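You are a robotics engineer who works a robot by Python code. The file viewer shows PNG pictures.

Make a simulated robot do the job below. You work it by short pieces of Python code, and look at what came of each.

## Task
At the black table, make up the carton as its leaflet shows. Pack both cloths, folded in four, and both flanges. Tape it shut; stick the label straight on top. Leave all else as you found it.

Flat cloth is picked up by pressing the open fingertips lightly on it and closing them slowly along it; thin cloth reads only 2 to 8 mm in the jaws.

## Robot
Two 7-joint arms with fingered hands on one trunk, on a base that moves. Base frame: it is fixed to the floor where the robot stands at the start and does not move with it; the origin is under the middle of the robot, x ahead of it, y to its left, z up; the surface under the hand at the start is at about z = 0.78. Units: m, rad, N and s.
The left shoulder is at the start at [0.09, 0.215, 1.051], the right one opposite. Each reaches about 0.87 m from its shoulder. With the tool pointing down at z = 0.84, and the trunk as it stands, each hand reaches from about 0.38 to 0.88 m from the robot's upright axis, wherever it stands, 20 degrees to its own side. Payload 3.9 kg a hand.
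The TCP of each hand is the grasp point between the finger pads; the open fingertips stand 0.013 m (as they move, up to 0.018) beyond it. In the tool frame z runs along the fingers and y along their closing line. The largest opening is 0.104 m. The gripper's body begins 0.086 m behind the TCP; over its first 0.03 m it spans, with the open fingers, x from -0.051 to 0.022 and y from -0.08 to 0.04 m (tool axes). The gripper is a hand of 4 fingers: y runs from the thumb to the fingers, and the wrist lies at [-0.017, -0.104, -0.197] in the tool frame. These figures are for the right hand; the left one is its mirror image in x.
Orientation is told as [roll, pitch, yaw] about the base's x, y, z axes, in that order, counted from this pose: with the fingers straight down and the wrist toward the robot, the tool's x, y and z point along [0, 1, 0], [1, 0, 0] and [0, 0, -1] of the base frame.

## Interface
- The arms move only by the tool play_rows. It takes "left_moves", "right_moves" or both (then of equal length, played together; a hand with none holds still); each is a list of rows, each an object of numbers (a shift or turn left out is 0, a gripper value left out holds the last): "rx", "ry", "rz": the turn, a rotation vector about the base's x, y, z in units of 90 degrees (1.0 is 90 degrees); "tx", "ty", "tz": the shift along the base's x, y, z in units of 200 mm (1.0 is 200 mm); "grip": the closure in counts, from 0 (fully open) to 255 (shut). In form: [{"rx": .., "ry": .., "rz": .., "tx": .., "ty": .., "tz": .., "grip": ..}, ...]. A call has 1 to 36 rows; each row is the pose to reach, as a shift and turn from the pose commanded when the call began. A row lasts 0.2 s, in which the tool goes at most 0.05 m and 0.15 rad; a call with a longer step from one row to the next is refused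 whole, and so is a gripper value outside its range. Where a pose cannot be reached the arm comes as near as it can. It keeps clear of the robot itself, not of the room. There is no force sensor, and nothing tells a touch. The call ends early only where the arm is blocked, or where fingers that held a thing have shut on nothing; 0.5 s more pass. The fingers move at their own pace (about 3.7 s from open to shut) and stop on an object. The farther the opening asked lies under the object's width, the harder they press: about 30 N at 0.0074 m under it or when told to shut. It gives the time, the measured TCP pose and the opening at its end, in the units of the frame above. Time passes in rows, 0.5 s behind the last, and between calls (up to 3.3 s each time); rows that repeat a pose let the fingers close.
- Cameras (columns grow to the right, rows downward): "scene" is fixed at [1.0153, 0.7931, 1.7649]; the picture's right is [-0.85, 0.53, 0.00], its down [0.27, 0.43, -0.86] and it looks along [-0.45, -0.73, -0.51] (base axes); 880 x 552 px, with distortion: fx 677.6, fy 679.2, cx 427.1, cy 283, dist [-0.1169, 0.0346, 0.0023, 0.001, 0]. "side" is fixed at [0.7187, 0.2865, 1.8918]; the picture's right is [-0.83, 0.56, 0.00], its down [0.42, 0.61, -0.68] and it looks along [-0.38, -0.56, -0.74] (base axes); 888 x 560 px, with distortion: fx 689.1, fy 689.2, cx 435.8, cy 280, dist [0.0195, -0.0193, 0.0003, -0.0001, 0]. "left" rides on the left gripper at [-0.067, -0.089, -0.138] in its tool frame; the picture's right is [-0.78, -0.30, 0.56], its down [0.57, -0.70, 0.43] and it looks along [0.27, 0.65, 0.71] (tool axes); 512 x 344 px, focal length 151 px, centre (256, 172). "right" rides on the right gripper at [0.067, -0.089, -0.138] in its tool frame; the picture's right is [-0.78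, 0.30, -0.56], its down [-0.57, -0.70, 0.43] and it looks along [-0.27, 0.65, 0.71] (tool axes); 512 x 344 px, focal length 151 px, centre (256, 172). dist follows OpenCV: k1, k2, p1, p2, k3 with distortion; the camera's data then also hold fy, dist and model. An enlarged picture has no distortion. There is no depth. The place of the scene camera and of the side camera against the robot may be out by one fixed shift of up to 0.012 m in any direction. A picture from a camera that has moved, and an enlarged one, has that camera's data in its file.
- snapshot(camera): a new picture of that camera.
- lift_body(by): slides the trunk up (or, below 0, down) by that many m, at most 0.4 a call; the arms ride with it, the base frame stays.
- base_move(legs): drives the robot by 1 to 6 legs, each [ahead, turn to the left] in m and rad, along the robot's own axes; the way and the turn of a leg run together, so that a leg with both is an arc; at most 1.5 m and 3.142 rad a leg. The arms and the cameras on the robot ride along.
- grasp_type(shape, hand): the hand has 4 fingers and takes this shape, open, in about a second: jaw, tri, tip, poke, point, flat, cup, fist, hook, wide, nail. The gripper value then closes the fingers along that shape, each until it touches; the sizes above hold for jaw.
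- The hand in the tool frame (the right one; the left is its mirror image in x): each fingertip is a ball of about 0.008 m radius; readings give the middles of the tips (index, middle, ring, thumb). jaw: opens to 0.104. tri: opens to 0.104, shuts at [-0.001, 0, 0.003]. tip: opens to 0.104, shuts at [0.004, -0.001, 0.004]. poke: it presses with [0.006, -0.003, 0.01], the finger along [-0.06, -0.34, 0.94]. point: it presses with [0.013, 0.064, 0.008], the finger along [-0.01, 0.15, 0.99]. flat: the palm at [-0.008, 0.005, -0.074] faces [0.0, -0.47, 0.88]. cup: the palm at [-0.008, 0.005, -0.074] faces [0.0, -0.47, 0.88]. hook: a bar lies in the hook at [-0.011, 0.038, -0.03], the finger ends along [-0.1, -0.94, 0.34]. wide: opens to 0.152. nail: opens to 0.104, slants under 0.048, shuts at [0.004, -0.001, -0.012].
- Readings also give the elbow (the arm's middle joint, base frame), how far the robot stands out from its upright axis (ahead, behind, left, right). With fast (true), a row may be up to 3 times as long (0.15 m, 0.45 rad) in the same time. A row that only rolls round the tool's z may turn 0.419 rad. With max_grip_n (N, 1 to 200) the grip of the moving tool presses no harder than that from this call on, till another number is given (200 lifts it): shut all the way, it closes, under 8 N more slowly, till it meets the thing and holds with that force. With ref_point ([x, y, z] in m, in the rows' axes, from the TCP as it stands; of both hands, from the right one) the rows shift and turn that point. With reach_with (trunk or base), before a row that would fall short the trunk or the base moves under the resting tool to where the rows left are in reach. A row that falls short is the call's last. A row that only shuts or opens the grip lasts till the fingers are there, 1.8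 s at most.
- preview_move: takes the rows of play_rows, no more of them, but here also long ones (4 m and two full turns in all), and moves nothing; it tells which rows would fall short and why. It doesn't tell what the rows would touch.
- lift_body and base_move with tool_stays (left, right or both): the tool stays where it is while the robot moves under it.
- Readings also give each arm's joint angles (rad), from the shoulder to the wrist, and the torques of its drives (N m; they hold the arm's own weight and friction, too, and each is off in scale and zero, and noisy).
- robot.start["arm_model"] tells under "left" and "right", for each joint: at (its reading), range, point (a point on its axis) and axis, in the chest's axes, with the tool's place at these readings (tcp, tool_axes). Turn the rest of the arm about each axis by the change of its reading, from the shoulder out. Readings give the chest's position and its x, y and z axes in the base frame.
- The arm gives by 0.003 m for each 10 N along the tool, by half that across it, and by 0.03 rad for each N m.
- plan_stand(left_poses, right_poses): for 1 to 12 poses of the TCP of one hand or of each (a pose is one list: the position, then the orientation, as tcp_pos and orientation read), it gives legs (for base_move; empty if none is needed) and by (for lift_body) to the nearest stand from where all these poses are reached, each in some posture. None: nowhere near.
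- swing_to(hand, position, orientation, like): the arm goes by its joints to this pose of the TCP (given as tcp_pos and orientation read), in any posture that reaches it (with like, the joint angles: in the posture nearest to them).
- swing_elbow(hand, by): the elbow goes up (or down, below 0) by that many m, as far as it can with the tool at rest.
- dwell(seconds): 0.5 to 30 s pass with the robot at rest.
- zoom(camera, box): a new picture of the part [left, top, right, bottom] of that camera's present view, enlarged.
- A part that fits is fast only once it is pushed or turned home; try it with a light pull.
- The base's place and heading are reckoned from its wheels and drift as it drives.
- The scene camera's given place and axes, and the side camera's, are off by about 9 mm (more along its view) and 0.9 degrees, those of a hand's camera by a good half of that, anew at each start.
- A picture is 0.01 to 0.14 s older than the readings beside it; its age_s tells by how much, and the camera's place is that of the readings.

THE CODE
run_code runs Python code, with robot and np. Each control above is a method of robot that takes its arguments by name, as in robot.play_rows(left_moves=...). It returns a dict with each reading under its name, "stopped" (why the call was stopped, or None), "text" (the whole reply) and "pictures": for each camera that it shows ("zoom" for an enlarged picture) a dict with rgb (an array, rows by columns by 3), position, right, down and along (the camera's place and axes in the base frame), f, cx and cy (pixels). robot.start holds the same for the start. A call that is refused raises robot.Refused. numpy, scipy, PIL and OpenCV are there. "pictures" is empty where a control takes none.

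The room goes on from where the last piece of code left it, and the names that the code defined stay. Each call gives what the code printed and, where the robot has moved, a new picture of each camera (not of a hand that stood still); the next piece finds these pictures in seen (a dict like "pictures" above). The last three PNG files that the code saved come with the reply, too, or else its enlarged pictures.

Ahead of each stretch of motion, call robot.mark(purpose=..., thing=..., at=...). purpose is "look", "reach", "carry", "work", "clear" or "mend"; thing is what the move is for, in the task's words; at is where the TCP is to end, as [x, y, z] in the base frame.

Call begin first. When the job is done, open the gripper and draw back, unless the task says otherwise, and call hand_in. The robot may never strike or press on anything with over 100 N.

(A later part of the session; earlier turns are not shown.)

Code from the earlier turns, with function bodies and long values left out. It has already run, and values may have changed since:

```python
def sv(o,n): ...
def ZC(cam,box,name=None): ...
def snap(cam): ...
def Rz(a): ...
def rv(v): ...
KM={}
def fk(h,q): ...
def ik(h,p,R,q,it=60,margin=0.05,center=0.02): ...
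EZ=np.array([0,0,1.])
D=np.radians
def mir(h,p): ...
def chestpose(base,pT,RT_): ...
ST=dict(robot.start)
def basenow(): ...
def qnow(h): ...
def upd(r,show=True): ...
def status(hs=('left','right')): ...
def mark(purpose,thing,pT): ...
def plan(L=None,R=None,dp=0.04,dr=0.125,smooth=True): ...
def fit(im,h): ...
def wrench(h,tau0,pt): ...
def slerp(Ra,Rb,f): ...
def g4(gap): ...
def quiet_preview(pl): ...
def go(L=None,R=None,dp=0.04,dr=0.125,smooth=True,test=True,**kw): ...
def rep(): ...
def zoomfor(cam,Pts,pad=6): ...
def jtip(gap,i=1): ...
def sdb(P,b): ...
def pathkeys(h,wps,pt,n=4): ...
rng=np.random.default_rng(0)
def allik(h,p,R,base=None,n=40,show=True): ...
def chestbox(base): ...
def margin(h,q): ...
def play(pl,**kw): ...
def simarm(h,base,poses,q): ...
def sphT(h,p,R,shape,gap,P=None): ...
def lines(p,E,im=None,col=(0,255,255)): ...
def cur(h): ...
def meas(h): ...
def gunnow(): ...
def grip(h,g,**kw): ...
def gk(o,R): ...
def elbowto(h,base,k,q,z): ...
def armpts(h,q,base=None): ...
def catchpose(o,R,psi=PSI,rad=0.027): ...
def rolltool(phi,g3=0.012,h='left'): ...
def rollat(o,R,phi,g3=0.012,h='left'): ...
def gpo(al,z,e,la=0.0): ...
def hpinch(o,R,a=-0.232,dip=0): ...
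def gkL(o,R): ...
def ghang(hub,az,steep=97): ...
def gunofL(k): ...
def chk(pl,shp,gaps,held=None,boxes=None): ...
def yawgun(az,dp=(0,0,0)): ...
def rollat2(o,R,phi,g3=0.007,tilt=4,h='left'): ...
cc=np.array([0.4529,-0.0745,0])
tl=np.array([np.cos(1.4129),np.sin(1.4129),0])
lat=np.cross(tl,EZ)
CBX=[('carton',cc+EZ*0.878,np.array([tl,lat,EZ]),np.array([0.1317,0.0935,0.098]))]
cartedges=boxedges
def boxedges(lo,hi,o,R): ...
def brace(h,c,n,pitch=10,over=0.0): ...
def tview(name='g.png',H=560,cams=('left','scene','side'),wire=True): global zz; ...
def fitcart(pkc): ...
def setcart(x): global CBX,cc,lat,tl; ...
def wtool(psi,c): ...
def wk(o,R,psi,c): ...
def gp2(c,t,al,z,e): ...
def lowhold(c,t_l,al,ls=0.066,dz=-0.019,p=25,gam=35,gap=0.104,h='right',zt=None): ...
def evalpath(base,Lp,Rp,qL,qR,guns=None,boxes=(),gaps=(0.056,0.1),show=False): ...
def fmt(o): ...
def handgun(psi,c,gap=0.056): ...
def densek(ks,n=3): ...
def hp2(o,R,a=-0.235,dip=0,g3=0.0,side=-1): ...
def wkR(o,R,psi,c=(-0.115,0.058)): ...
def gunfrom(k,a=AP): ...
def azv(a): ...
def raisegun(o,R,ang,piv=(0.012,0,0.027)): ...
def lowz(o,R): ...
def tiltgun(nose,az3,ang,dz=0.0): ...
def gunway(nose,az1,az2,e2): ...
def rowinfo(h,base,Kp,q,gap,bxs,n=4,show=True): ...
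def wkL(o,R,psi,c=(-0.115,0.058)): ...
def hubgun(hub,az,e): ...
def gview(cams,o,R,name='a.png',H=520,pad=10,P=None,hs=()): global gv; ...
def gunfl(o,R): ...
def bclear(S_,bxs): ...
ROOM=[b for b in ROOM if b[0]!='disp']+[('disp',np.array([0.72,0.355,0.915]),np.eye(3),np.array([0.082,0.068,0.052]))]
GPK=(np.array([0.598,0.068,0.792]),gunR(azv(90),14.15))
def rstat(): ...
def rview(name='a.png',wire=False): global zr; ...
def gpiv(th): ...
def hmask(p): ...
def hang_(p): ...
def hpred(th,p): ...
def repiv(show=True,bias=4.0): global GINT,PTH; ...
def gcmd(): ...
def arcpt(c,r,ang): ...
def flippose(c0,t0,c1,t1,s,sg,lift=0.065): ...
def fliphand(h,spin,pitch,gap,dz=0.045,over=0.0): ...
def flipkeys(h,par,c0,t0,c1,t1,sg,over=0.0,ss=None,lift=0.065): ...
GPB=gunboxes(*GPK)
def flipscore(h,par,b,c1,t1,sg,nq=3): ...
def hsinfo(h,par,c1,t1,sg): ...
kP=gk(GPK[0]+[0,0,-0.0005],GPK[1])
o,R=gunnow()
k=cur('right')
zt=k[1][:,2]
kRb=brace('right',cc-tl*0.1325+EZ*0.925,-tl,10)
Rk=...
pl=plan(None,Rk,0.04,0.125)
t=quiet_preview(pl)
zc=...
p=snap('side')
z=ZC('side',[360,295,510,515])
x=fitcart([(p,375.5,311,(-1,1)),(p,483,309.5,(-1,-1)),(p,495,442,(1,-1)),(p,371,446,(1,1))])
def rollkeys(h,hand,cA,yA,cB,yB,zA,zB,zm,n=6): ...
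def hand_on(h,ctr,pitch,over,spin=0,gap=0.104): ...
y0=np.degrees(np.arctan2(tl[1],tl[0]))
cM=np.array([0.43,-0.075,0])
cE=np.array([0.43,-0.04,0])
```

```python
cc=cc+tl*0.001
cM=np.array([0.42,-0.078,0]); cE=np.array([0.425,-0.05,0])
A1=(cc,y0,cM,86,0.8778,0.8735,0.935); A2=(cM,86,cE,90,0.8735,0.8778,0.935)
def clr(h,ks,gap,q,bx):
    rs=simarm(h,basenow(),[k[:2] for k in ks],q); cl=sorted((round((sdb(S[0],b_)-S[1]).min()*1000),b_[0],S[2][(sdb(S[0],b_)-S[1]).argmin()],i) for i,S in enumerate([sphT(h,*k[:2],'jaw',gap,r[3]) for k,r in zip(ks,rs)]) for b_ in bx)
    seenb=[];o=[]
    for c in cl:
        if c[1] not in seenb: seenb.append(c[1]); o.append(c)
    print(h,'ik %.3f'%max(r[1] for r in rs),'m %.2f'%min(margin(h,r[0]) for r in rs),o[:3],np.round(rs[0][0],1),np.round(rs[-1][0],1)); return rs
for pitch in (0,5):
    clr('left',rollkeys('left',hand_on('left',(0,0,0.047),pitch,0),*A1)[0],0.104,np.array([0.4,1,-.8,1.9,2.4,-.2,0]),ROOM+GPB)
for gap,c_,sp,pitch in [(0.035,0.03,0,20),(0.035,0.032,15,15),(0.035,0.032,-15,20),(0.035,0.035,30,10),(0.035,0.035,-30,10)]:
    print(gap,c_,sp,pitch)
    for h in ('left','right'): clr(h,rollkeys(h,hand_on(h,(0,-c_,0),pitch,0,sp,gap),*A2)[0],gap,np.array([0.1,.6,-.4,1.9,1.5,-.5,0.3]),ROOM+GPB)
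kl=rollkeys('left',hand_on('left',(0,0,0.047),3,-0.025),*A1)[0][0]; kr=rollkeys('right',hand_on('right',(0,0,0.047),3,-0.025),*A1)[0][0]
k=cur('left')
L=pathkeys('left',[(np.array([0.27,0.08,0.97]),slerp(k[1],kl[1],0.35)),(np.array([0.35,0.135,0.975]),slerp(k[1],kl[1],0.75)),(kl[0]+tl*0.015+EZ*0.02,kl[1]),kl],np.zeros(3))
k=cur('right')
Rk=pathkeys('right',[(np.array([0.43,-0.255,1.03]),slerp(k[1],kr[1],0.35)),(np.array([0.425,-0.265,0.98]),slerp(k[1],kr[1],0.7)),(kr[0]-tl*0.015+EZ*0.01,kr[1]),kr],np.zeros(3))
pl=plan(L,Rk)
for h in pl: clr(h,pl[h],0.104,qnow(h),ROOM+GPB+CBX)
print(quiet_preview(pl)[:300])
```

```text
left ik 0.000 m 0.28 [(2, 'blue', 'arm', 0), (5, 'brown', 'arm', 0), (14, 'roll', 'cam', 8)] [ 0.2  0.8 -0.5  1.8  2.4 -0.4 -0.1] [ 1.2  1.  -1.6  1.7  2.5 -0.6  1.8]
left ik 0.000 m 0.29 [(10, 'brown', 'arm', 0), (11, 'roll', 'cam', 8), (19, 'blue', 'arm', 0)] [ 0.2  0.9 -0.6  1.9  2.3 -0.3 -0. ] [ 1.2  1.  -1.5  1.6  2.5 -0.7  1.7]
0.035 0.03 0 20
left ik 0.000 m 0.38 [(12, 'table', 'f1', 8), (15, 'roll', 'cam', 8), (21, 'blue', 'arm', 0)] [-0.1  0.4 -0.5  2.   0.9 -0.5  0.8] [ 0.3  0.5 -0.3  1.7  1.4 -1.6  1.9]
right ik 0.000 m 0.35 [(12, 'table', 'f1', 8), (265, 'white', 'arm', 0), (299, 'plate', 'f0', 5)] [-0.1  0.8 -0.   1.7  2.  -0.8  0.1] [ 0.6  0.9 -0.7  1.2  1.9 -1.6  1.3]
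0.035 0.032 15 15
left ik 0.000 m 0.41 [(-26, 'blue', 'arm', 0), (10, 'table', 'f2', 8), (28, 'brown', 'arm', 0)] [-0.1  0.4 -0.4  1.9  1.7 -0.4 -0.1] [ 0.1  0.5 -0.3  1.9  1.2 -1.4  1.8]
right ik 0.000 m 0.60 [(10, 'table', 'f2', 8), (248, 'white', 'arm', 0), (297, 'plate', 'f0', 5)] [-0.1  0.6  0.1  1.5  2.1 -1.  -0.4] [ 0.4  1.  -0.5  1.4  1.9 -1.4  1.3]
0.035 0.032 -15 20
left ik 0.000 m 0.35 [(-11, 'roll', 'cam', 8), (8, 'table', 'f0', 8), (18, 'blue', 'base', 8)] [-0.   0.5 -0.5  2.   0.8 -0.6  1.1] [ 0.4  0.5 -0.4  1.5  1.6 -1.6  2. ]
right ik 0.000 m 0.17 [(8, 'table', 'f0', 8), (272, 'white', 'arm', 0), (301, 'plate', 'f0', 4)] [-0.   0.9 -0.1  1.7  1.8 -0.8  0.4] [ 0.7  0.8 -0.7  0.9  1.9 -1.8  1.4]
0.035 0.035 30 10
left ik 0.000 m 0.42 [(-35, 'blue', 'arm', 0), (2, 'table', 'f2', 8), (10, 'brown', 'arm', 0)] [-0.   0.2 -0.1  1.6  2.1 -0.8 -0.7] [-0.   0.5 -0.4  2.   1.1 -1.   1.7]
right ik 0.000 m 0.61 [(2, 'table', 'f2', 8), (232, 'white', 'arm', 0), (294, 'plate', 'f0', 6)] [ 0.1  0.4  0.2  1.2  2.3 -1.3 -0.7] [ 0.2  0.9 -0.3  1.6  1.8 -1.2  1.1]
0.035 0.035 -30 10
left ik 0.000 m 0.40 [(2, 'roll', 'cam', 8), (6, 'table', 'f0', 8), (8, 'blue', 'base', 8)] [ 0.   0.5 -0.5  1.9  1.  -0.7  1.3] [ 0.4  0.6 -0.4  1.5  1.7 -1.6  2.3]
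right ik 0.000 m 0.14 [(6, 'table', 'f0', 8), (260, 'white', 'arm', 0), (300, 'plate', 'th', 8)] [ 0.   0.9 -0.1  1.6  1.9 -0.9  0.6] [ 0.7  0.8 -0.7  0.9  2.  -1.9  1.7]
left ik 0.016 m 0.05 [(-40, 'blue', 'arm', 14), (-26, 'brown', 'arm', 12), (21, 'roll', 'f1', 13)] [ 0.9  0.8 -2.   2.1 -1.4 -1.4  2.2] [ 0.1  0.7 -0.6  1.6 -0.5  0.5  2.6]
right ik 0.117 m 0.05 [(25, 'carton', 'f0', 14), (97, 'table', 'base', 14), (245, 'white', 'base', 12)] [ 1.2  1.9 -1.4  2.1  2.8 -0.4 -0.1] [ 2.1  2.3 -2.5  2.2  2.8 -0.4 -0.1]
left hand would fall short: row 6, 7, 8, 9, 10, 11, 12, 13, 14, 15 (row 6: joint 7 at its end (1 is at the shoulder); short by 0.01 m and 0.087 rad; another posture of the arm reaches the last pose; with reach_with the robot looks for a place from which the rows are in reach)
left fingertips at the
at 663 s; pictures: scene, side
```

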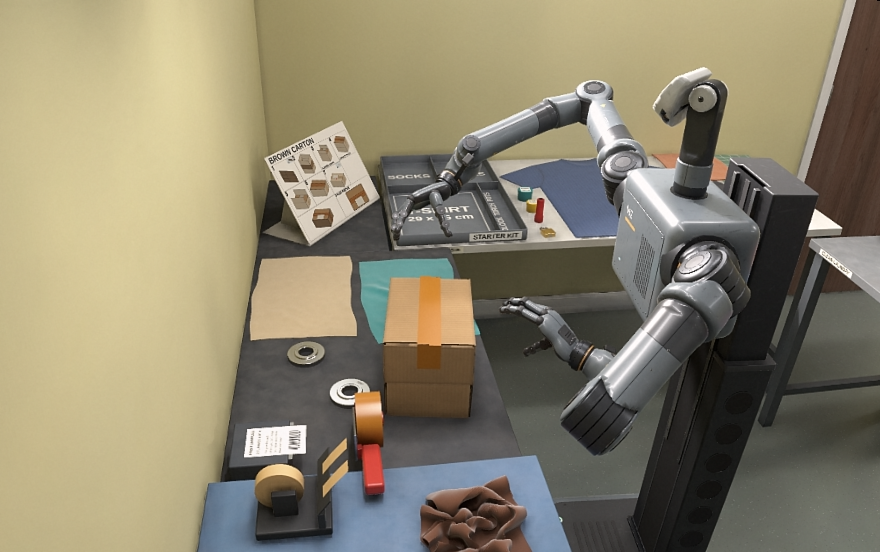

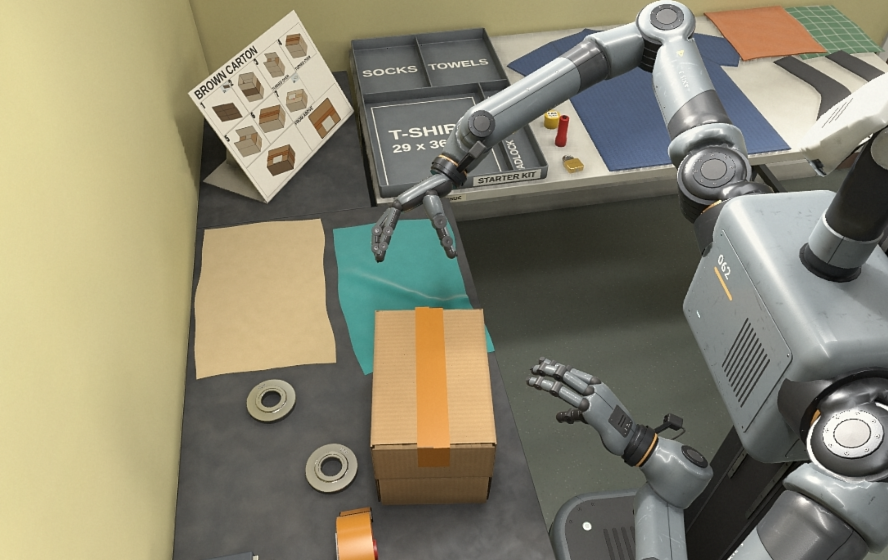

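```python
cM=np.array([0.41,-0.082,0]); cE=np.array([0.42,-0.055,0])
A1=(cc,y0,cM,88,0.8778,0.8735,0.935); A2=(cM,88,cE,92,0.8735,0.8778,0.935)
def poseq(h,q,b=None):
    b=basenow() if b is None else b; p,R,_,_=fk(h,q); Rb=Rz(b[2]); return Rb@p+np.array([b[0],b[1],b[3]]),Rb@R
def swchk(h,k,like,gap,bx,n=14):
    pc,Rc=chestpose(basenow(),*k[:2]); q1,ep,er,_=ik(h,pc,Rc,np.array(like,float),it=80); q0=qnow(h); out=[]
    for i,w in enumerate(np.linspace(0,1,n)):
        q=q0+(q1-q0)*w; S=sphT(h,*poseq(h,q),'jaw',gap,armpts(h,q))
        out.append(min((round((sdb(S[0],b_)-S[1]).min()*1000),b_[0]) for b_ in bx))
    print(h,'ik %.3f'%ep,np.round(q1,2),out); return q1
PI1=9
kl=rollkeys('left',hand_on('left',(0,0,0.047),PI1,-0.03),*A1)[0][0]; kr=rollkeys('right',hand_on('right',(0,0,0.047),PI1,-0.035),*A1)[0][0]
bx=ROOM+GPB+CBX
klp=(kl[0]+np.array([-0.10,0.01,0.06]),kl[1]); krp=(kr[0]+np.array([0,-0.02,0.05]),kr[1])
for like in ([0.2,0.9,-0.6,1.9,2.3,-0.3,0],[0,0.4,-0.5,2.0,0.9,-0.5,0.8]):
    ql=swchk('left',klp,like,0.104,bx)
    clr('left',densek([klp,kl],4)+rollkeys('left',hand_on('left',(0,0,0.047),PI1,0),*A1)[0],0.104,ql,ROOM+GPB)
qr=swchk('right',krp,[-0.2,0.9,0,1.8,2.3,-0.7,0],0.104,bx)
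clr('right',densek([krp,kr],4)+rollkeys('right',hand_on('right',(0,0,0.047),PI1,0),*A1)[0],0.104,qr,ROOM+GPB)
```

```text
left ik 0.000 [-0.04  1.25 -0.45  2.34  2.33 -0.1   0.14] [(53, 'carton'), (-6, 'carton'), (-39, 'carton'), (-45, 'carton'), (-38, 'carton'), (-28, 'carton'), (-22, 'table'), (-20, 'table'), (-10, 'carton'), (-10, 'carton'), (-12, 'carton'), (-20, 'carton'), (-6, 'carton'), (28, 'carton')]
left ik 0.000 m 0.16 [(0, 'brown', 'arm', 4), (16, 'roll', 'cam', 13), (25, 'table', 'f1', 13)] [-0.   1.2 -0.4  2.3  2.3 -0.1  0.2] [ 1.2  1.  -1.5  1.6  2.5 -0.7  1.7]
left ik 0.000 [-0.29  0.78 -0.25  2.37  1.51 -0.47  0.63] [(53, 'carton'), (7, 'carton'), (-23, 'carton'), (-42, 'carton'), (-50, 'carton'), (-50, 'carton'), (-46, 'carton'), (-42, 'carton'), (-42, 'carton'), (-41, 'carton'), (-40, 'carton'), (-43, 'carton'), (-15, 'carton'), (28, 'carton')]
left ik 0.000 m 0.14 [(0, 'brown', 'arm', 4), (16, 'roll', 'cam', 13), (25, 'table', 'f1', 13)] [-0.3  0.8 -0.2  2.4  1.5 -0.5  0.6] [ 0.4  0.6 -0.5  1.7  1.5 -1.3  2. ]
right ik 0.000 [-0.23  0.95  0.17  1.81  2.32 -0.8   0.1 ] [(89, 'carton'), (61, 'carton'), (41, 'carton'), (30, 'carton'), (22, 'carton'), (17, 'carton'), (13, 'carton'), (10, 'carton'), (7, 'carton'), (4, 'carton'), (-3, 'carton'), (-12, 'carton'), (9, 'carton'), (55, 'carton')]
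right ik 0.000 m 0.41 [(25, 'table', 'f1', 13), (251, 'white', 'arm', 4), (287, 'leaf', 'arm', 12)] [-0.2  0.9  0.2  1.8  2.3 -0.8  0.1] [ 0.5  0.9 -0.5  1.2  1.9 -1.6  1.4]
at 663 s; pictures: none, as the robot has not moved
```

```python
def swmin(h,q1,gap,bx,n=10):
    q0=qnow(h); return min(min((sdb(S[0],b_)-S[1]).min() for b_ in bx) for w in np.linspace(0,1,n)[1:] for q in [q0+(q1-q0)*w] for S in [sphT(h,*poseq(h,q),'jaw',gap,armpts(h,q))])
res=[]
for u in (0.2,0.26,0.32):
  for v in (0.18,0.26,0.34):
    for z in (1.02,1.10,1.18):
      for yaw in (0,30,55):
        k=(np.array([u,v,z]),Rz(D(yaw))@kl[1]); pc,Rc=chestpose(basenow(),*k)
        q1,ep,er,_=ik('left',pc,Rc,np.array([0,0.6,-0.5,2.0,1.0,-0.6,0.8]),it=60)
        if ep<0.001 and er<0.01 and margin('left',q1)>0.12: res.append((round(swmin('left',q1,0.104,bx)*1000),u,v,z,yaw,np.round(q1,1)))
res.sort(key=lambda r:-r[0]); [print(r) for r in res[:8]]
k=cur('right')
Rk=pathkeys('right',[(np.array([0.43,-0.265,1.03]),slerp(k[1],kr[1],0.35)),(np.array([0.425,-0.275,0.98]),slerp(k[1],kr[1],0.7)),(kr[0]-tl*0.015+EZ*0.01,kr[1]),kr],np.zeros(3))
print(quiet_preview(plan(None,Rk))[:300])
print(quiet_preview(plan(None,Rk+rollkeys('right',hand_on('right',(0,0,0.047),PI1,0),*A1)[0],0.06,0.2))[:300])
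print(np.round(cur('left')[1],2),np.round(kl[1],2))
```

```text
(-34, 0.32, 0.34, 1.18, 0, array([-0.6,  0.8,  0.9,  2.4,  2.4, -1.1,  0.6]))
(-46, 0.32, 0.34, 1.02, 0, array([-0.7,  0.8,  0.6,  2.2,  2.3, -1.1,  0.2]))
(-46, 0.32, 0.34, 1.1, 0, array([-0.6,  0.8,  0.8,  2.3,  2.3, -1.1,  0.4]))
(-50, 0.26, 0.34, 1.02, 0, array([-0.9,  0.7,  0.7,  2.3,  2.4, -1.1,  0.1]))
(-62, 0.32, 0.26, 1.02, 0, array([-0.7,  0.8,  0.4,  2.4,  2.2, -0.8,  0.2]))
every row is in reach
right fingertips at the last pose, as now bent (base frame): [[0.334, -0.423, 0.937], [0.333, -0.426, 0.914], [0.329, -0.432, 0.891], [0.235, -0.359, 0.925]]
every row is in reach
right fingertips at the last pose, as now bent (base frame): [[0.334, -0.395, 0.816], [0.312, -0.387, 0.815], [0.288, -0.384, 0.816], [0.324, -0.389, 0.934]]
[[ 0.69  0.31  0.66]
 [ 0.72 -0.29 -0.62]
 [ 0.    0.91 -0.42]] [[ 0.02  0.99 -0.13]
 [ 0.16 -0.13 -0.98]
 [-0.99  0.   -0.16]]
at 663 s; pictures: scene, side
```

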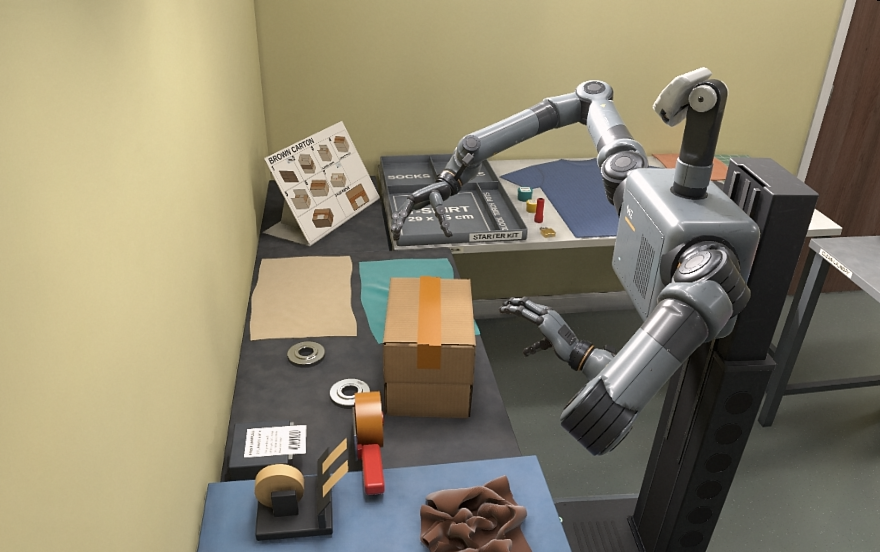

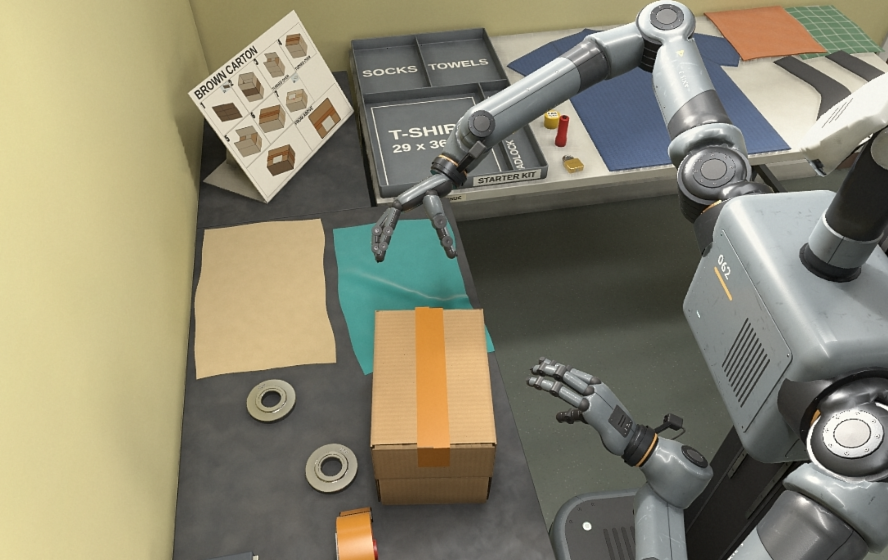

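```python
def jpath(h,q1,gap,bx,N=400,need=0.03,sig=0.5,q0=None,base=None):
    """quadratic Bezier in joint space with a random control point"""
    q0=qnow(h) if q0 is None else q0; lim=KM[h]['lim']; out=[]; W=np.linspace(0,1,12)[1:-1]; base=basenow() if base is None else base
    for i in range(N):
        qm=np.clip((q0+q1)/2+rng.normal(0,sig,7)*(i>0),lim[:,0]+0.1,lim[:,1]-0.1); ok=True; P=[]; c_=1
        for w in W:
            q=(1-w)**2*q0+2*w*(1-w)*qm+w*w*q1; k=poseq(h,q,base); S=sphT(h,*k,'jaw',gap,armpts(h,q,base)); P.append(k[0])
            c_=min(c_,min((sdb(S[0],b_)-S[1]).min() for b_ in bx),min((sdb(S[0][:-4],b_)-S[1][:-4]).min() for b_ in chestbox(base)))
            if c_<need: ok=False; break
        if ok: out.append((np.linalg.norm(np.diff(np.array([poseq(h,q0,base)[0]]+P+[poseq(h,q1,base)[0]]),axis=0),axis=1).sum(),c_,qm))
    out.sort(key=lambda r:r[0]); return out
def jkeys(h,q1,qm,n=16,q0=None):
    q0=qnow(h) if q0 is None else q0
    return [poseq(h,(1-w)**2*q0+2*w*(1-w)*qm+w*w*q1) for w in np.linspace(0,1,n+1)[1:]]
klp=(kl[0]+np.array([-0.03,0.02,0.04]),kl[1]); pc,Rc=chestpose(basenow(),*klp)
for like in ([0.2,0.9,-0.6,1.9,2.3,-0.3,0],[0,0.4,-0.5,2.0,0.9,-0.5,0.8],[0.3,0.9,-0.9,2.0,0.2,-0.2,1.9]):
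    q1=ik('left',pc,Rc,np.array(like),it=80,center=0.0)[0]; o=jpath('left',q1,0.104,bx,N=500,need=0.02,sig=0.6)
    print(np.round(q1,2),len(o))
    for ln,c_,qm in o[:3]:
        ks=jkeys('left',q1,qm); t=quiet_preview(plan(ks+[kl]+rollkeys('left',hand_on('left',(0,0,0.047),PI1,0),*A1)[0],None,0.09,0.3,False)); print('  %.2f %.3f'%(ln,c_),np.round(qm,2).tolist(),t[:150].split('\n')[0])
```

```text
[ 0.14  1.12 -0.51  2.08  2.36 -0.24  0.1 ] 4
  0.50 0.023 [0.52, 0.54, -0.34, 2.41, 0.06, -0.3, 1.58] every row is in reach
  0.69 0.036 [1.75, 0.07, -0.8, 2.26, 0.22, -1.39, 2.65] every row is in reach
  0.70 0.024 [1.02, 0.24, -0.01, 2.28, 0.37, -0.9, 1.54] every row is in reach
[-0.08  0.74 -0.26  2.12  1.68 -0.52  0.51] 13
  0.56 0.026 [1.06, 1.14, -0.64, 2.41, -0.43, -0.83, 1.38] every row is in reach
  0.60 0.022 [0.58, 1.23, -0.61, 2.41, -1.81, -0.11, 0.54] every row is in reach
  0.63 0.026 [1.4, 0.5, -0.95, 2.41, 0.26, -0.49, 0.86] every row is in reach
[ 0.18  1.15 -0.84  2.02  0.36  0.24  1.97] 17
  0.53 0.020 [1.53, 1.4, -1.22, 2.4, -1.06, -0.94, 2.08] every row is in reach
  0.54 0.021 [0.72, 2.11, -1.42, 2.41, -0.98, -1.3, 2.69] every row is in reach
  0.54 0.027 [1.72, 1.49, -1.2, 2.41, -1.01, -0.36, 2.71] left hand would fall short: row 14, 15 (row 14: joint 3, 7 at its end (1 is at the shoulder); short by 0.013 m and 0.157 rad; another posture of the a
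at 663 s; pictures: scene, side
```

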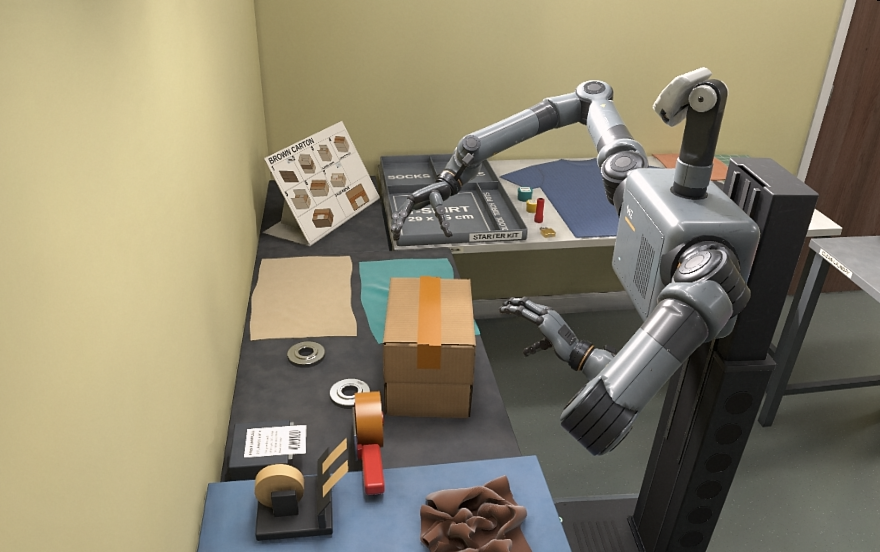

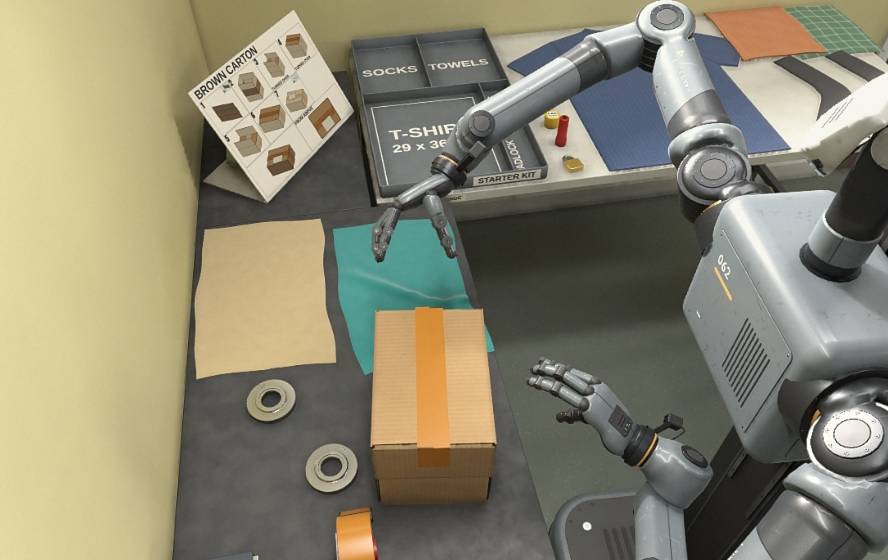

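```python
q1=np.array([0.14,1.12,-0.51,2.08,2.36,-0.24,0.1]); qm=np.array([0.52,0.54,-0.34,2.41,0.06,-0.3,1.58])
L=jkeys('left',q1,qm)[:-1]+[klp]
pl=plan(L,Rk)
for h in pl: clr(h,pl[h],0.104,qnow(h),bx)
t=quiet_preview(pl); print(t[:60])
if t.startswith('every'):
    mark('reach','carton (to turn it over)',klp[0]); play(pl); status()
    for h in pl: clr(h,[cur(h)]+rollkeys(h,hand_on(h,(0,0,0.047),PI1,0),*A1)[0],0.104,qnow(h),ROOM+GPB)
```

```text
left ik 0.000 m 0.29 [(24, 'brown', 'arm', 15), (24, 'carton', 'f2', 13), (40, 'blue', 'arm', 15)] [ 0.9  0.7 -2.   2.1 -1.3 -1.4  2.1] [ 0.2  1.1 -0.8  2.   0.2  0.3  2.1]
right ik 0.102 m 0.05 [(35, 'carton', 'f0', 15), (102, 'table', 'f2', 15), (245, 'white', 'base', 11)] [ 1.2  1.9 -1.4  2.1  2.8 -0.4 -0. ] [ 2.1  2.3 -2.5  2.2  2.8 -0.4 -0.1]
every row is in reach
left fingertips at the last pose, as n
t 669.5 base [-0.065  0.084 -0.089  0.999]
left tcp [0.4412 0.1239 0.9645] err [-0.4 -0.2  0.8] mm [ 0.1  0.1 -0.1] gap 0.1026 q [ 0.35  1.6  -0.55  2.38  0.77  0.06  2.14] tau [9.99, 7.32, 7.63, 3.65, -1.0, 1.39, -0.26]
right tcp [ 0.4148 -0.2466  0.929 ] err [-2.1 -2.4  4.5] mm [-1.2  0.8 -0.7] gap 0.099 q [ 2.49  2.28 -2.58  2.02  2.88 -0.6   0.05] tau [7.82, -8.98, 10.57, 0.45, 0.4, 0.2, -0.05]
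left ik 0.000 m 0.13 [(5, 'blue', 'arm', 1), (14, 'brown', 'arm', 1), (16, 'roll', 'cam', 9)] [ 0.4  1.6 -0.6  2.4  0.8  0.1  2.1] [ 1.1  1.2 -1.   2.   2.2 -1.   2.2]
right ik 0.014 m 0.05 [(25, 'table', 'f1', 9), (253, 'white', 'base', 0), (287, 'leaf', 'arm', 8)] [ 2.4  2.3 -2.5  2.1  2.8 -0.6  0.1] [ 1.5  1.5 -1.6  1.4  2.8 -1.5  1.4]
at 670 s; pictures: scene, right, left, side
```

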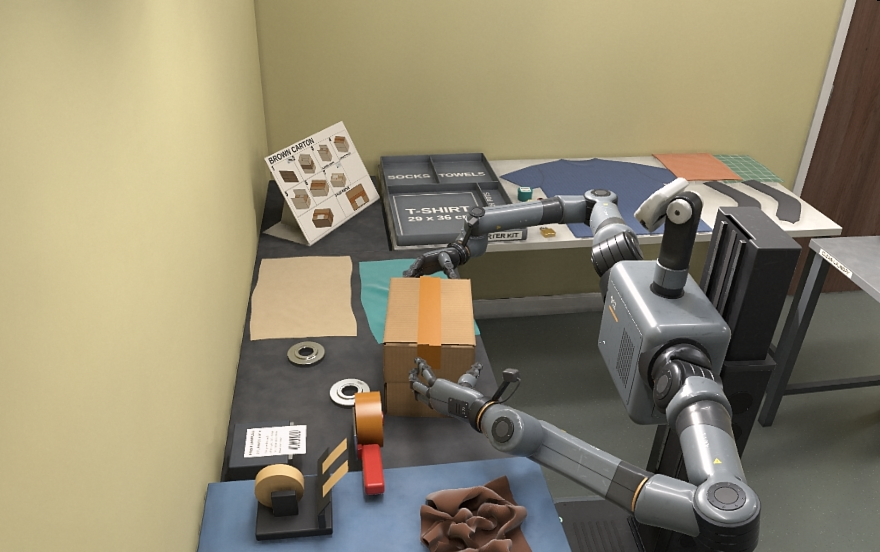

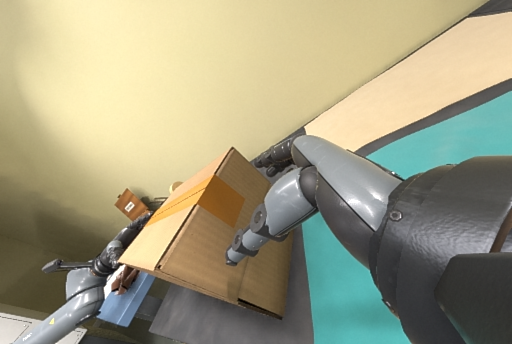

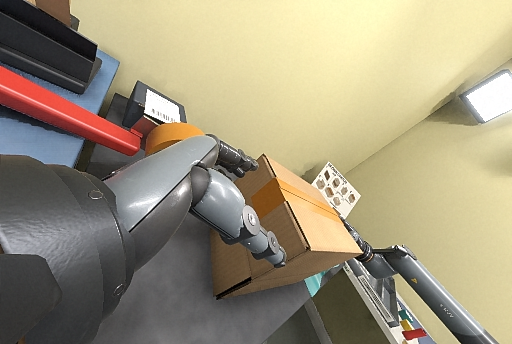

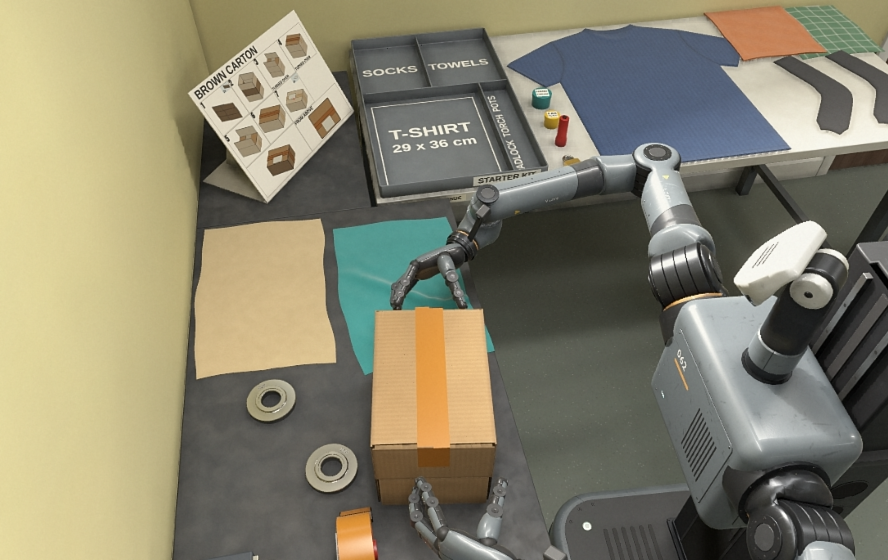

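```python
print(np.round(armpts('right',qnow('right'))[3],3),np.round(armpts('left',qnow('left'))[3],3))
q,z=elbowto('right',basenow(),cur('right'),qnow('right'),0.93); print(np.round(q,2),z)
b=basenow(); b2=(b[0],b[1],b[2],1.19)
for h,qq in (('right',q),('left',qnow('left'))):
    for zz in (1.05,1.12,1.19):
        r=simarm(h,(b[0],b[1],b[2],zz),[cur(h)],qq)[0]; qq=r[0]; print(h,zz,np.round(qq,2),'%.3f'%r[1],np.round(r[3][3],2))
```

```text
[-0.067 -0.417  1.024] [0.111 0.579 1.007]
[ 2.49  2.28 -2.58  2.02  2.88 -0.6   0.05] 1.0238057886544056
right 1.05 [ 2.34  2.34 -2.52  2.12  2.81 -0.55  0.04] 0.031 [-0.09 -0.41  1.07]
right 1.12 [ 2.22  2.33 -2.52  2.16  2.81 -0.49 -0.04] 0.060 [-0.1  -0.41  1.15]
right 1.19 [ 2.12  2.29 -2.52  2.18  2.81 -0.41 -0.09] 0.092 [-0.09 -0.41  1.23]
left 1.05 [ 0.28  1.48 -0.61  2.34  0.71  0.07  2.03] 0.000 [0.11 0.58 1.02]
left 1.12 [ 0.23  1.35 -0.72  2.25  0.65  0.12  1.9 ] 0.000 [0.11 0.57 1.05]
left 1.19 [ 0.22  1.23 -0.85  2.11  0.61  0.2   1.8 ] 0.000 [0.11 0.56 1.08]
at 670 s; pictures: none, as the robot has not moved
```

```python
b=basenow()
for d in ([0,0,0],[0,-0.03,0.03],[0,-0.08,0.05],[-0.03,-0.12,0.08]):
    k=(kr[0]+d,kr[1])
    for like in ([-0.2,0.9,0.2,1.8,2.3,-0.8,0.1],[0.6,1.6,-0.8,2.0,2.5,-0.6,0.1]):
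        print(d,end=' '); swchk('right',k,like,0.104,bx)
for dz in (0.12,):
    bb=(b[0],b[1],b[2],b[3]+dz); q0=qnow('right'); pc,Rc=chestpose(bb,*kr)
    for like in ([-0.2,0.9,0.2,1.8,2.3,-0.8,0.1],[0.6,1.6,-0.8,2.0,2.5,-0.6,0.1]):
        q1=ik('right',pc,Rc,np.array(like),it=80)[0]
        print(np.round(q1,2),[min((round((sdb(S[0],b_)-S[1]).min()*1000),b_[0]) for b_ in bx) for w in np.linspace(0,1,10) for q in [q0+(q1-q0)*w] for S in [sphT('right',*poseq('right',q,bb),'jaw',0.104,armpts('right',q,bb))]])
```

```text
[0, 0, 0] right ik 0.000 [-0.31  1.18  0.44  2.1   2.3  -0.68  0.54] [(40, 'carton'), (54, 'carton'), (47, 'carton'), (26, 'carton'), (-6, 'carton'), (-35, 'carton'), (-42, 'carton'), (-51, 'carton'), (-58, 'carton'), (-63, 'carton'), (-57, 'carton'), (-49, 'carton'), (-42, 'carton'), (35, 'carton')]
[0, 0, 0] right ik 0.000 [-0.45  1.46  0.45  2.01  2.77 -0.58  0.2 ] [(40, 'carton'), (59, 'carton'), (66, 'carton'), (58, 'carton'), (38, 'carton'), (11, 'carton'), (-18, 'carton'), (-31, 'carton'), (-36, 'carton'), (-42, 'carton'), (-41, 'carton'), (-41, 'carton'), (-15, 'carton'), (35, 'carton')]
[0, -0.03, 0.03] right ik 0.000 [-0.29  1.2   0.52  2.02  2.34 -0.78  0.56] [(40, 'carton'), (55, 'carton'), (50, 'carton'), (30, 'carton'), (-1, 'carton'), (-29, 'carton'), (-35, 'carton'), (-52, 'carton'), (-53, 'carton'), (-52, 'carton'), (-48, 'carton'), (-40, 'carton'), (-15, 'carton'), (64, 'carton')]
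[0, -0.03, 0.03] right ik 0.000 [-0.46  1.46  0.55  1.95  2.74 -0.68  0.28] [(40, 'carton'), (61, 'carton'), (69, 'carton'), (62, 'carton'), (42, 'carton'), (15, 'carton'), (-13, 'carton'), (-25, 'carton'), (-29, 'carton'), (-31, 'carton'), (-32, 'carton'), (-31, 'carton'), (10, 'carton'), (64, 'carton')]
[0, -0.08, 0.05] right ik 0.000 [-0.23  1.22  0.57  1.86  2.38 -0.93  0.53] [(40, 'carton'), (59, 'carton'), (57, 'carton'), (40, 'carton'), (12, 'carton'), (-20, 'carton'), (-21, 'carton'), (-36, 'carton'), (-35, 'carton'), (-29, 'carton'), (-21, 'carton'), (-17, 'carton'), (32, 'carton'), (114, 'carton')]
[0, -0.08, 0.05] right ik 0.000 [-0.41  1.46  0.57  1.79  2.74 -0.83  0.29] [(40, 'carton'), (65, 'carton'), (76, 'carton'), (72, 'carton'), (56, 'carton'), (32, 'carton'), (7, 'carton'), (-13, 'carton'), (-14, 'carton'), (-15, 'carton'), (-15, 'carton'), (9, 'carton'), (55, 'carton'), (114, 'carton')]
[-0.03, -0.12, 0.08] right ik 0.000 [-0.29  1.23  0.72  1.78  2.44 -1.07  0.53] [(40, 'carton'), (61, 'carton'), (60, 'carton'), (43, 'carton'), (15, 'carton'), (-13, 'carton'), (-20, 'carton'), (-23, 'carton'), (-25, 'carton'), (-21, 'carton'), (-21, 'carton'), (9, 'carton'), (77, 'carton'), (161, 'carton')]
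[-0.03, -0.12, 0.08] right ik 0.000 [-0.53  1.44  0.76  1.71  2.76 -0.97  0.32] [(40, 'carton'), (67, 'carton'), (79, 'carton'), (74, 'carton'), (56, 'carton'), (32, 'carton'), (7, 'carton'), (-14, 'carton'), (-18, 'carton'), (-14, 'carton'), (2, 'carton'), (42, 'carton'), (96, 'carton'), (160, 'carton')]
[-0.27  0.97  0.23  1.96  2.24 -0.74  0.26] [(65, 'carton'), (80, 'carton'), (51, 'carton'), (1, 'carton'), (-35, 'carton'), (-48, 'carton'), (-56, 'carton'), (-51, 'carton'), (-41, 'carton'), (35, 'carton')]
[-0.27  1.28  0.09  1.89  2.73 -0.61 -0.06] [(65, 'carton'), (90, 'carton'), (80, 'carton'), (44, 'carton'), (-3, 'carton'), (-31, 'carton'), (-39, 'carton'), (-44, 'carton'), (-40, 'carton'), (35, 'carton')]
at 670 s; pictures: none, as the robot has not moved
```

```python
def selfm(h,base,k,q,sgn,n=200):
    pc,Rc=chestpose(base,*k[:2]); q=np.array(q,float); out=[q]; prev=None
    for i in range(n):
        p_,R_,P,Ax=fk(h,q); J=np.vstack([np.cross(Ax,p_-P).T,Ax.T]); nn=np.linalg.svd(J)[2][-1]
        if prev is None: nn*=sgn*np.sign(nn[2])
        elif nn@prev<0: nn=-nn
        prev=nn; qn,ep,er,_=ik(h,pc,Rc,q+nn*0.05,it=6,center=0,margin=0.0)
        if margin(h,qn)<0.01 or ep>0.001: break
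        q=qn; out.append(q)
    return np.array(out)
for sp,pi_,gap in [(0,25,0.104),(0,35,0.104),(-20,15,0.08),(-20,30,0.08),(-35,15,0.06),(-35,30,0.06),(20,15,0.08),(20,30,0.08)]:
    ks=rollkeys('right',hand_on('right',(0,0,0.047),pi_,-0.02,sp,gap),*A1)[0]
    rs=simarm('right',basenow(),densek([cur('right'),ks[0]],6),qnow('right')); q=rs[-1][0]; Q=selfm('right',basenow(),ks[0],q,1)
    print(sp,pi_,'ik %.3f'%rs[-1][1],np.round(q,2),'->',np.round(Q[-1],2),'maxq5 %.2f'%Q[:,4].max(),'wrist',np.round(rs[-1][3][6],2))
```

```text
0 25 ik 0.000 [ 2.16  2.17 -2.22  2.2   2.58 -0.46  0.3 ] -> [ 1.75  2.11 -1.84  2.17  2.85 -0.44  0.12] maxq5 2.85 wrist [ 0.32 -0.36  0.97]
0 35 ik 0.000 [ 1.93  2.15 -1.96  2.29  2.25 -0.44  0.6 ] -> [ 0.84  2.14 -0.88  2.21  2.84 -0.38  0.21] maxq5 2.84 wrist [ 0.32 -0.35  1.  ]
-20 15 ik 0.000 [ 2.09  2.08 -2.17  2.09  2.75 -0.6   0.52] -> [ 1.81  2.05 -1.91  2.08  2.85 -0.59  0.46] maxq5 2.85 wrist [ 0.33 -0.37  0.97]
-20 30 ik 0.000 [ 1.99  2.06 -1.98  2.16  2.4  -0.66  0.75] -> [ 0.46  2.1  -0.49  2.07  2.84 -0.6   0.49] maxq5 2.84 wrist [ 0.34 -0.36  1.  ]
-35 15 ik 0.000 [ 2.04  2.02 -2.09  2.05  2.67 -0.73  0.84] -> [ 1.09  2.   -1.16  2.03  2.85 -0.71  0.75] maxq5 2.85 wrist [ 0.34 -0.37  0.98]
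-35 30 ik 0.000 [ 1.97  1.98 -1.95  2.06  2.47 -0.81  0.91] -> [ 0.02  2.1  -0.05  1.94  2.84 -0.77  0.71] maxq5 2.84 wrist [ 0.35 -0.36  1.01]
20 15 ik 0.024 [ 2.46  2.46 -2.52  2.17  2.81 -0.51 -0.23] -> [ 2.46  2.46 -2.52  2.17  2.81 -0.51 -0.23] maxq5 2.81 wrist [ 0.29 -0.36  0.94]
20 30 ik 0.000 [ 2.36  2.33 -2.44  2.25  2.57 -0.34 -0.04] -> [ 2.22  2.25 -2.32  2.21  2.84 -0.34 -0.25] maxq5 2.84 wrist [ 0.3  -0.35  0.96]
at 670 s; pictures: none, as the robot has not moved
```

```python
b=basenow()
def simall(h,seq,q,bb,gap):
    rs=simarm(h,bb,[k[:2] for k in seq],q); cl=min((round((sdb(S[0],b_)-S[1]).min()*1000),b_[0],S[2][(sdb(S[0],b_)-S[1]).argmin()],i) for i,S in enumerate([sphT(h,*k[:2],'jaw',gap,r[3]) for k,r in zip(seq,rs)]) for b_ in ROOM+GPB)
    return 'ik %.3f m %.2f'%(max(r[1] for r in rs),min(margin(h,r[0]) for r in rs)),cl,np.round(rs[0][0],1),np.round(rs[-1][0],1),rs[-1][0]
for zz in (1.0,1.08,1.15):
    bb=(b[0],b[1],b[2],zz)
    for h,sp,pi_,gap in [('right',0,30,0.104),('right',-20,30,0.08),('left',0,9,0.104),('left',0,14,0.104)]:
        ks=rollkeys(h,hand_on(h,(0,0,0.047),pi_,0,sp,gap),*A1)[0]
        q=simarm(h,b,densek([cur(h),ks[0]],6),qnow(h))[-1][0]
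        for z_ in np.linspace(b[3],zz,5): q=simarm(h,(b[0],b[1],b[2],z_),[ks[0]],q)[0][0]
        r=simall(h,ks,q,bb,gap); k2=rollkeys(h,hand_on(h,(0,-0.03,0),20 if h=='left' else 30,0,0,0.035),*A2)[0]
        q=simarm(h,bb,densek([ks[-1],k2[0]],8),r[-1])[-1][0]; r2=simall(h,k2,q,bb,0.035)
        print(zz,h,sp,pi_,*r[:4],'\n      ',*r2[:4])
```

```text
1.0 right 0 30 ik 0.000 m 0.17 (26, 'table', 'f1', 8) [ 1.9  2.1 -1.9  2.3  2.4 -0.4  0.5] [ 1.5  1.2 -1.5  1.1  2.6 -1.8  1.3] 
       ik 0.003 m 0.05 (13, 'table', 'f1', 8) [ 2.3  2.  -2.5  2.   2.8 -0.4 -0. ] [ 1.5  1.2 -1.6  1.3  2.6 -1.7  1.2]
1.0 right -20 30 ik 0.013 m 0.05 (26, 'table', 'f0', 8) [ 1.8  2.  -1.8  2.2  2.4 -0.6  0.8] [ 1.6  1.1 -1.7  1.   2.8 -2.   1.4] 
       ik 0.003 m 0.05 (13, 'table', 'f1', 8) [ 2.3  2.  -2.5  2.   2.8 -0.4 -0. ] [ 1.5  1.2 -1.6  1.3  2.6 -1.7  1.2]
1.0 left 0 9 ik 0.000 m 0.18 (13, 'blue', 'arm', 0) [ 0.5  1.3 -0.7  2.3  0.8 -0.1  1.9] [ 1.   1.2 -0.8  2.   2.2 -1.   2.3] 
       ik 0.000 m 0.06 (-6, 'blue', 'arm', 0) [ 0.4  1.2 -0.7  2.4  0.2 -0.5  2.2] [ 0.8  1.2 -0.7  2.1  2.2 -1.2  2.2]
1.0 left 0 14 ik 0.000 m 0.18 (16, 'roll', 'cam', 8) [ 0.5  1.3 -0.7  2.3  0.8 -0.2  1.9] [ 1.   1.1 -0.9  1.9  2.2 -1.1  2.2] 
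       ik 0.000 m 0.06 (-7, 'blue', 'arm', 0) [ 0.4  1.2 -0.7  2.4  0.2 -0.5  2.2] [ 0.8  1.2 -0.8  2.1  2.2 -1.2  2.2]
1.08 right 0 30 ik 0.000 m 0.05 (26, 'table', 'f1', 8) [ 2.2  2.  -2.4  2.2  2.8 -0.3 -0. ] [ 1.4  1.1 -1.6  1.   2.6 -1.7  1.1] 
       ik 0.000 m 0.16 (13, 'table', 'f1', 8) [ 0.   1.7 -0.3  2.   2.7 -0.4 -0. ] [ 0.9  1.1 -0.9  1.3  2.2 -1.8  1.4]
1.08 right -20 30 ik 0.005 m 0.05 (26, 'table', 'f0', 8) [ 1.7  1.9 -1.9  2.2  2.5 -0.4  0.6] [ 1.4  0.9 -1.8  0.7  2.8 -2.   1.2] 
       ik 0.000 m 0.16 (13, 'table', 'f1', 8) [ 0.   1.7 -0.3  2.   2.7 -0.4 -0. ] [ 0.9  1.1 -0.9  1.3  2.2 -1.8  1.4]
1.08 left 0 9 ik 0.000 m 0.24 (16, 'roll', 'cam', 8) [ 0.4  1.1 -0.8  2.2  0.7 -0.   1.8] [ 0.9  1.1 -0.9  1.9  2.1 -1.   2.2] 
       ik 0.000 m 0.13 (5, 'blue', 'arm', 0) [ 0.2  1.  -0.8  2.2  0.1 -0.4  2.1] [ 0.7  1.2 -0.8  2.   2.  -1.1  2.1]
1.08 left 0 14 ik 0.000 m 0.23 (16, 'roll', 'cam', 8) [ 0.4  1.2 -0.8  2.2  0.7 -0.1  1.8] [ 0.9  1.1 -1.   1.8  2.1 -1.1  2.1] 
       ik 0.000 m 0.13 (5, 'blue', 'arm', 0) [ 0.2  1.  -0.8  2.2  0.1 -0.4  2.1] [ 0.7  1.2 -0.8  2.   2.  -1.1  2.1]
1.15 right 0 30 ik 0.026 m 0.05 (26, 'table', 'f1', 8) [ 2.1  2.  -2.5  2.2  2.8 -0.2 -0.1] [ 1.3  1.  -1.6  0.9  2.6 -1.7  1. ] 
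       ik 0.000 m 0.18 (13, 'table', 'f1', 8) [ 0.1  1.5 -0.5  1.9  2.7 -0.4 -0.2] [ 0.9  1.  -1.   1.2  2.1 -1.7  1.2]
1.15 right -20 30 ik 0.007 m 0.05 (26, 'table', 'f0', 8) [ 1.2  1.8 -1.6  2.1  2.7 -0.3  0.3] [ 1.3  0.8 -1.7  0.5  2.7 -2.   1.1] 
       ik 0.000 m 0.19 (13, 'table', 'f1', 8) [ 0.1  1.5 -0.5  1.9  2.7 -0.4 -0.2] [ 0.9  1.  -1.   1.2  2.1 -1.7  1.2]
1.15 left 0 9 ik 0.000 m 0.31 (16, 'roll', 'cam', 8) [ 0.3  1.1 -0.9  2.   0.7  0.1  1.7] [ 0.8  1.  -1.   1.8  2.  -0.9  2.1] 
       ik 0.000 m 0.23 (12, 'table', 'f1', 8) [ 0.1  0.8 -0.8  2.1  0.  -0.2  2. ] [ 0.7  1.1 -0.9  1.9  2.  -1.   2. ]
1.15 left 0 14 ik 0.000 m 0.31 (16, 'roll', 'cam', 8) [ 0.3  1.1 -0.9  2.1  0.6 -0.   1.7] [ 0.9  1.  -1.   1.7  2.1 -1.   2. ] 
       ik 0.000 m 0.23 (12, 'table', 'f1', 8) [ 0.1  0.8 -0.8  2.1  0.  -0.2  2. ] [ 0.7  1.1 -0.9  1.9  2.  -1.   2. ]
at 670 s; pictures: none, as the robot has not moved
```

```python
PT={'left':12,'right':30}
def rk1(h,over): return rollkeys(h,hand_on(h,(0,0,0.047),PT[h],over),*A1)[0]
mark('reach','carton (to turn it over)',rk1('right',0)[0][0])
go([rk1('left',-0.025)[0][:1]+(cur('left')[1],)][0:0]+[(rk1('left',-0.022)[0][0]+EZ*0.025,rk1('left',0)[0][1])],[rk1('right',-0.018)[0]])
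upd(robot.lift_body(by=0.085,tool_stays='both')); status()
tL0=np.array(ST['left_joint torques']); tR0=np.array(ST['right_joint torques'])
pl=plan([rk1('left',-0.008)[0],rk1('left',0.0055)[0]],[rk1('right',-0.008)[0],rk1('right',0.0055)[0]],0.012)
t=quiet_preview(pl); print(t[:60])
print(quiet_preview(plan(rk1('left',0.0055),rk1('right',0.0055),0.05,0.14))[:300])
if t.startswith('every'):
    play(pl); status()
    print(np.round(wrench('left',tL0,meas('left')[0]),1),np.round(wrench('right',tR0,meas('right')[0]),1))
```

```text
t 673.1 base [-0.065  0.084 -0.089  1.084]
left tcp [0.4715 0.0959 0.9516] err [-1.  -0.8  0.7] mm [ 0.2 -0.  -0.4] gap 0.1026 q [ 0.43  1.3  -0.77  2.23  0.87 -0.06  1.74] tau [10.92, 6.33, 8.74, 6.0, -1.04, 1.34, -0.3]
right tcp [ 0.4173 -0.2296  0.9265] err [-1.7 -1.2  1.1] mm [-0.1 -0.   0.1] gap 0.099 q [ 2.29  2.06 -2.55  2.13  2.73 -0.33 -0.01] tau [8.15, -6.52, 10.3, -0.18, -0.13, 0.37, 0.01]
every row is in reach
left fingertips at the last pose, as n
every row is in reach
left fingertips at the last pose, as now bent (base frame): [[0.451, -0.138, 0.816], [0.433, -0.124, 0.812], [0.416, -0.106, 0.813], [0.442, -0.133, 0.932]]
right fingertips at the last pose, as now bent (base frame): [[0.335, -0.388, 0.819], [0.312, -0.389, 0.818], [0.288, -0.
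t 674.6 base [-0.065  0.084 -0.089  1.084]
left tcp [0.4674 0.0733 0.926 ] err [0.5 3.9 1.2] mm [ 0.2  0.  -0.1] gap 0.1029 q [ 0.37  1.15 -0.75  2.2   0.79 -0.13  1.7 ] tau [12.31, 2.87, 5.42, 10.36, -1.14, 1.56, -0.5]
right tcp [ 0.4218 -0.2113  0.9262] err [-1.1 -6.2  1.3] mm [ 0.   0.1 -0.3] gap 0.099 q [ 2.3   2.01 -2.57  2.15  2.77 -0.26 -0.01] tau [9.62, -7.6, 10.54, 4.02, 0.51, -0.9, -0.09]
[ -2.8 -13.   -2. ] [-1.4  7.7  0.1]
at 675 s; pictures: scene, right, left, side
```

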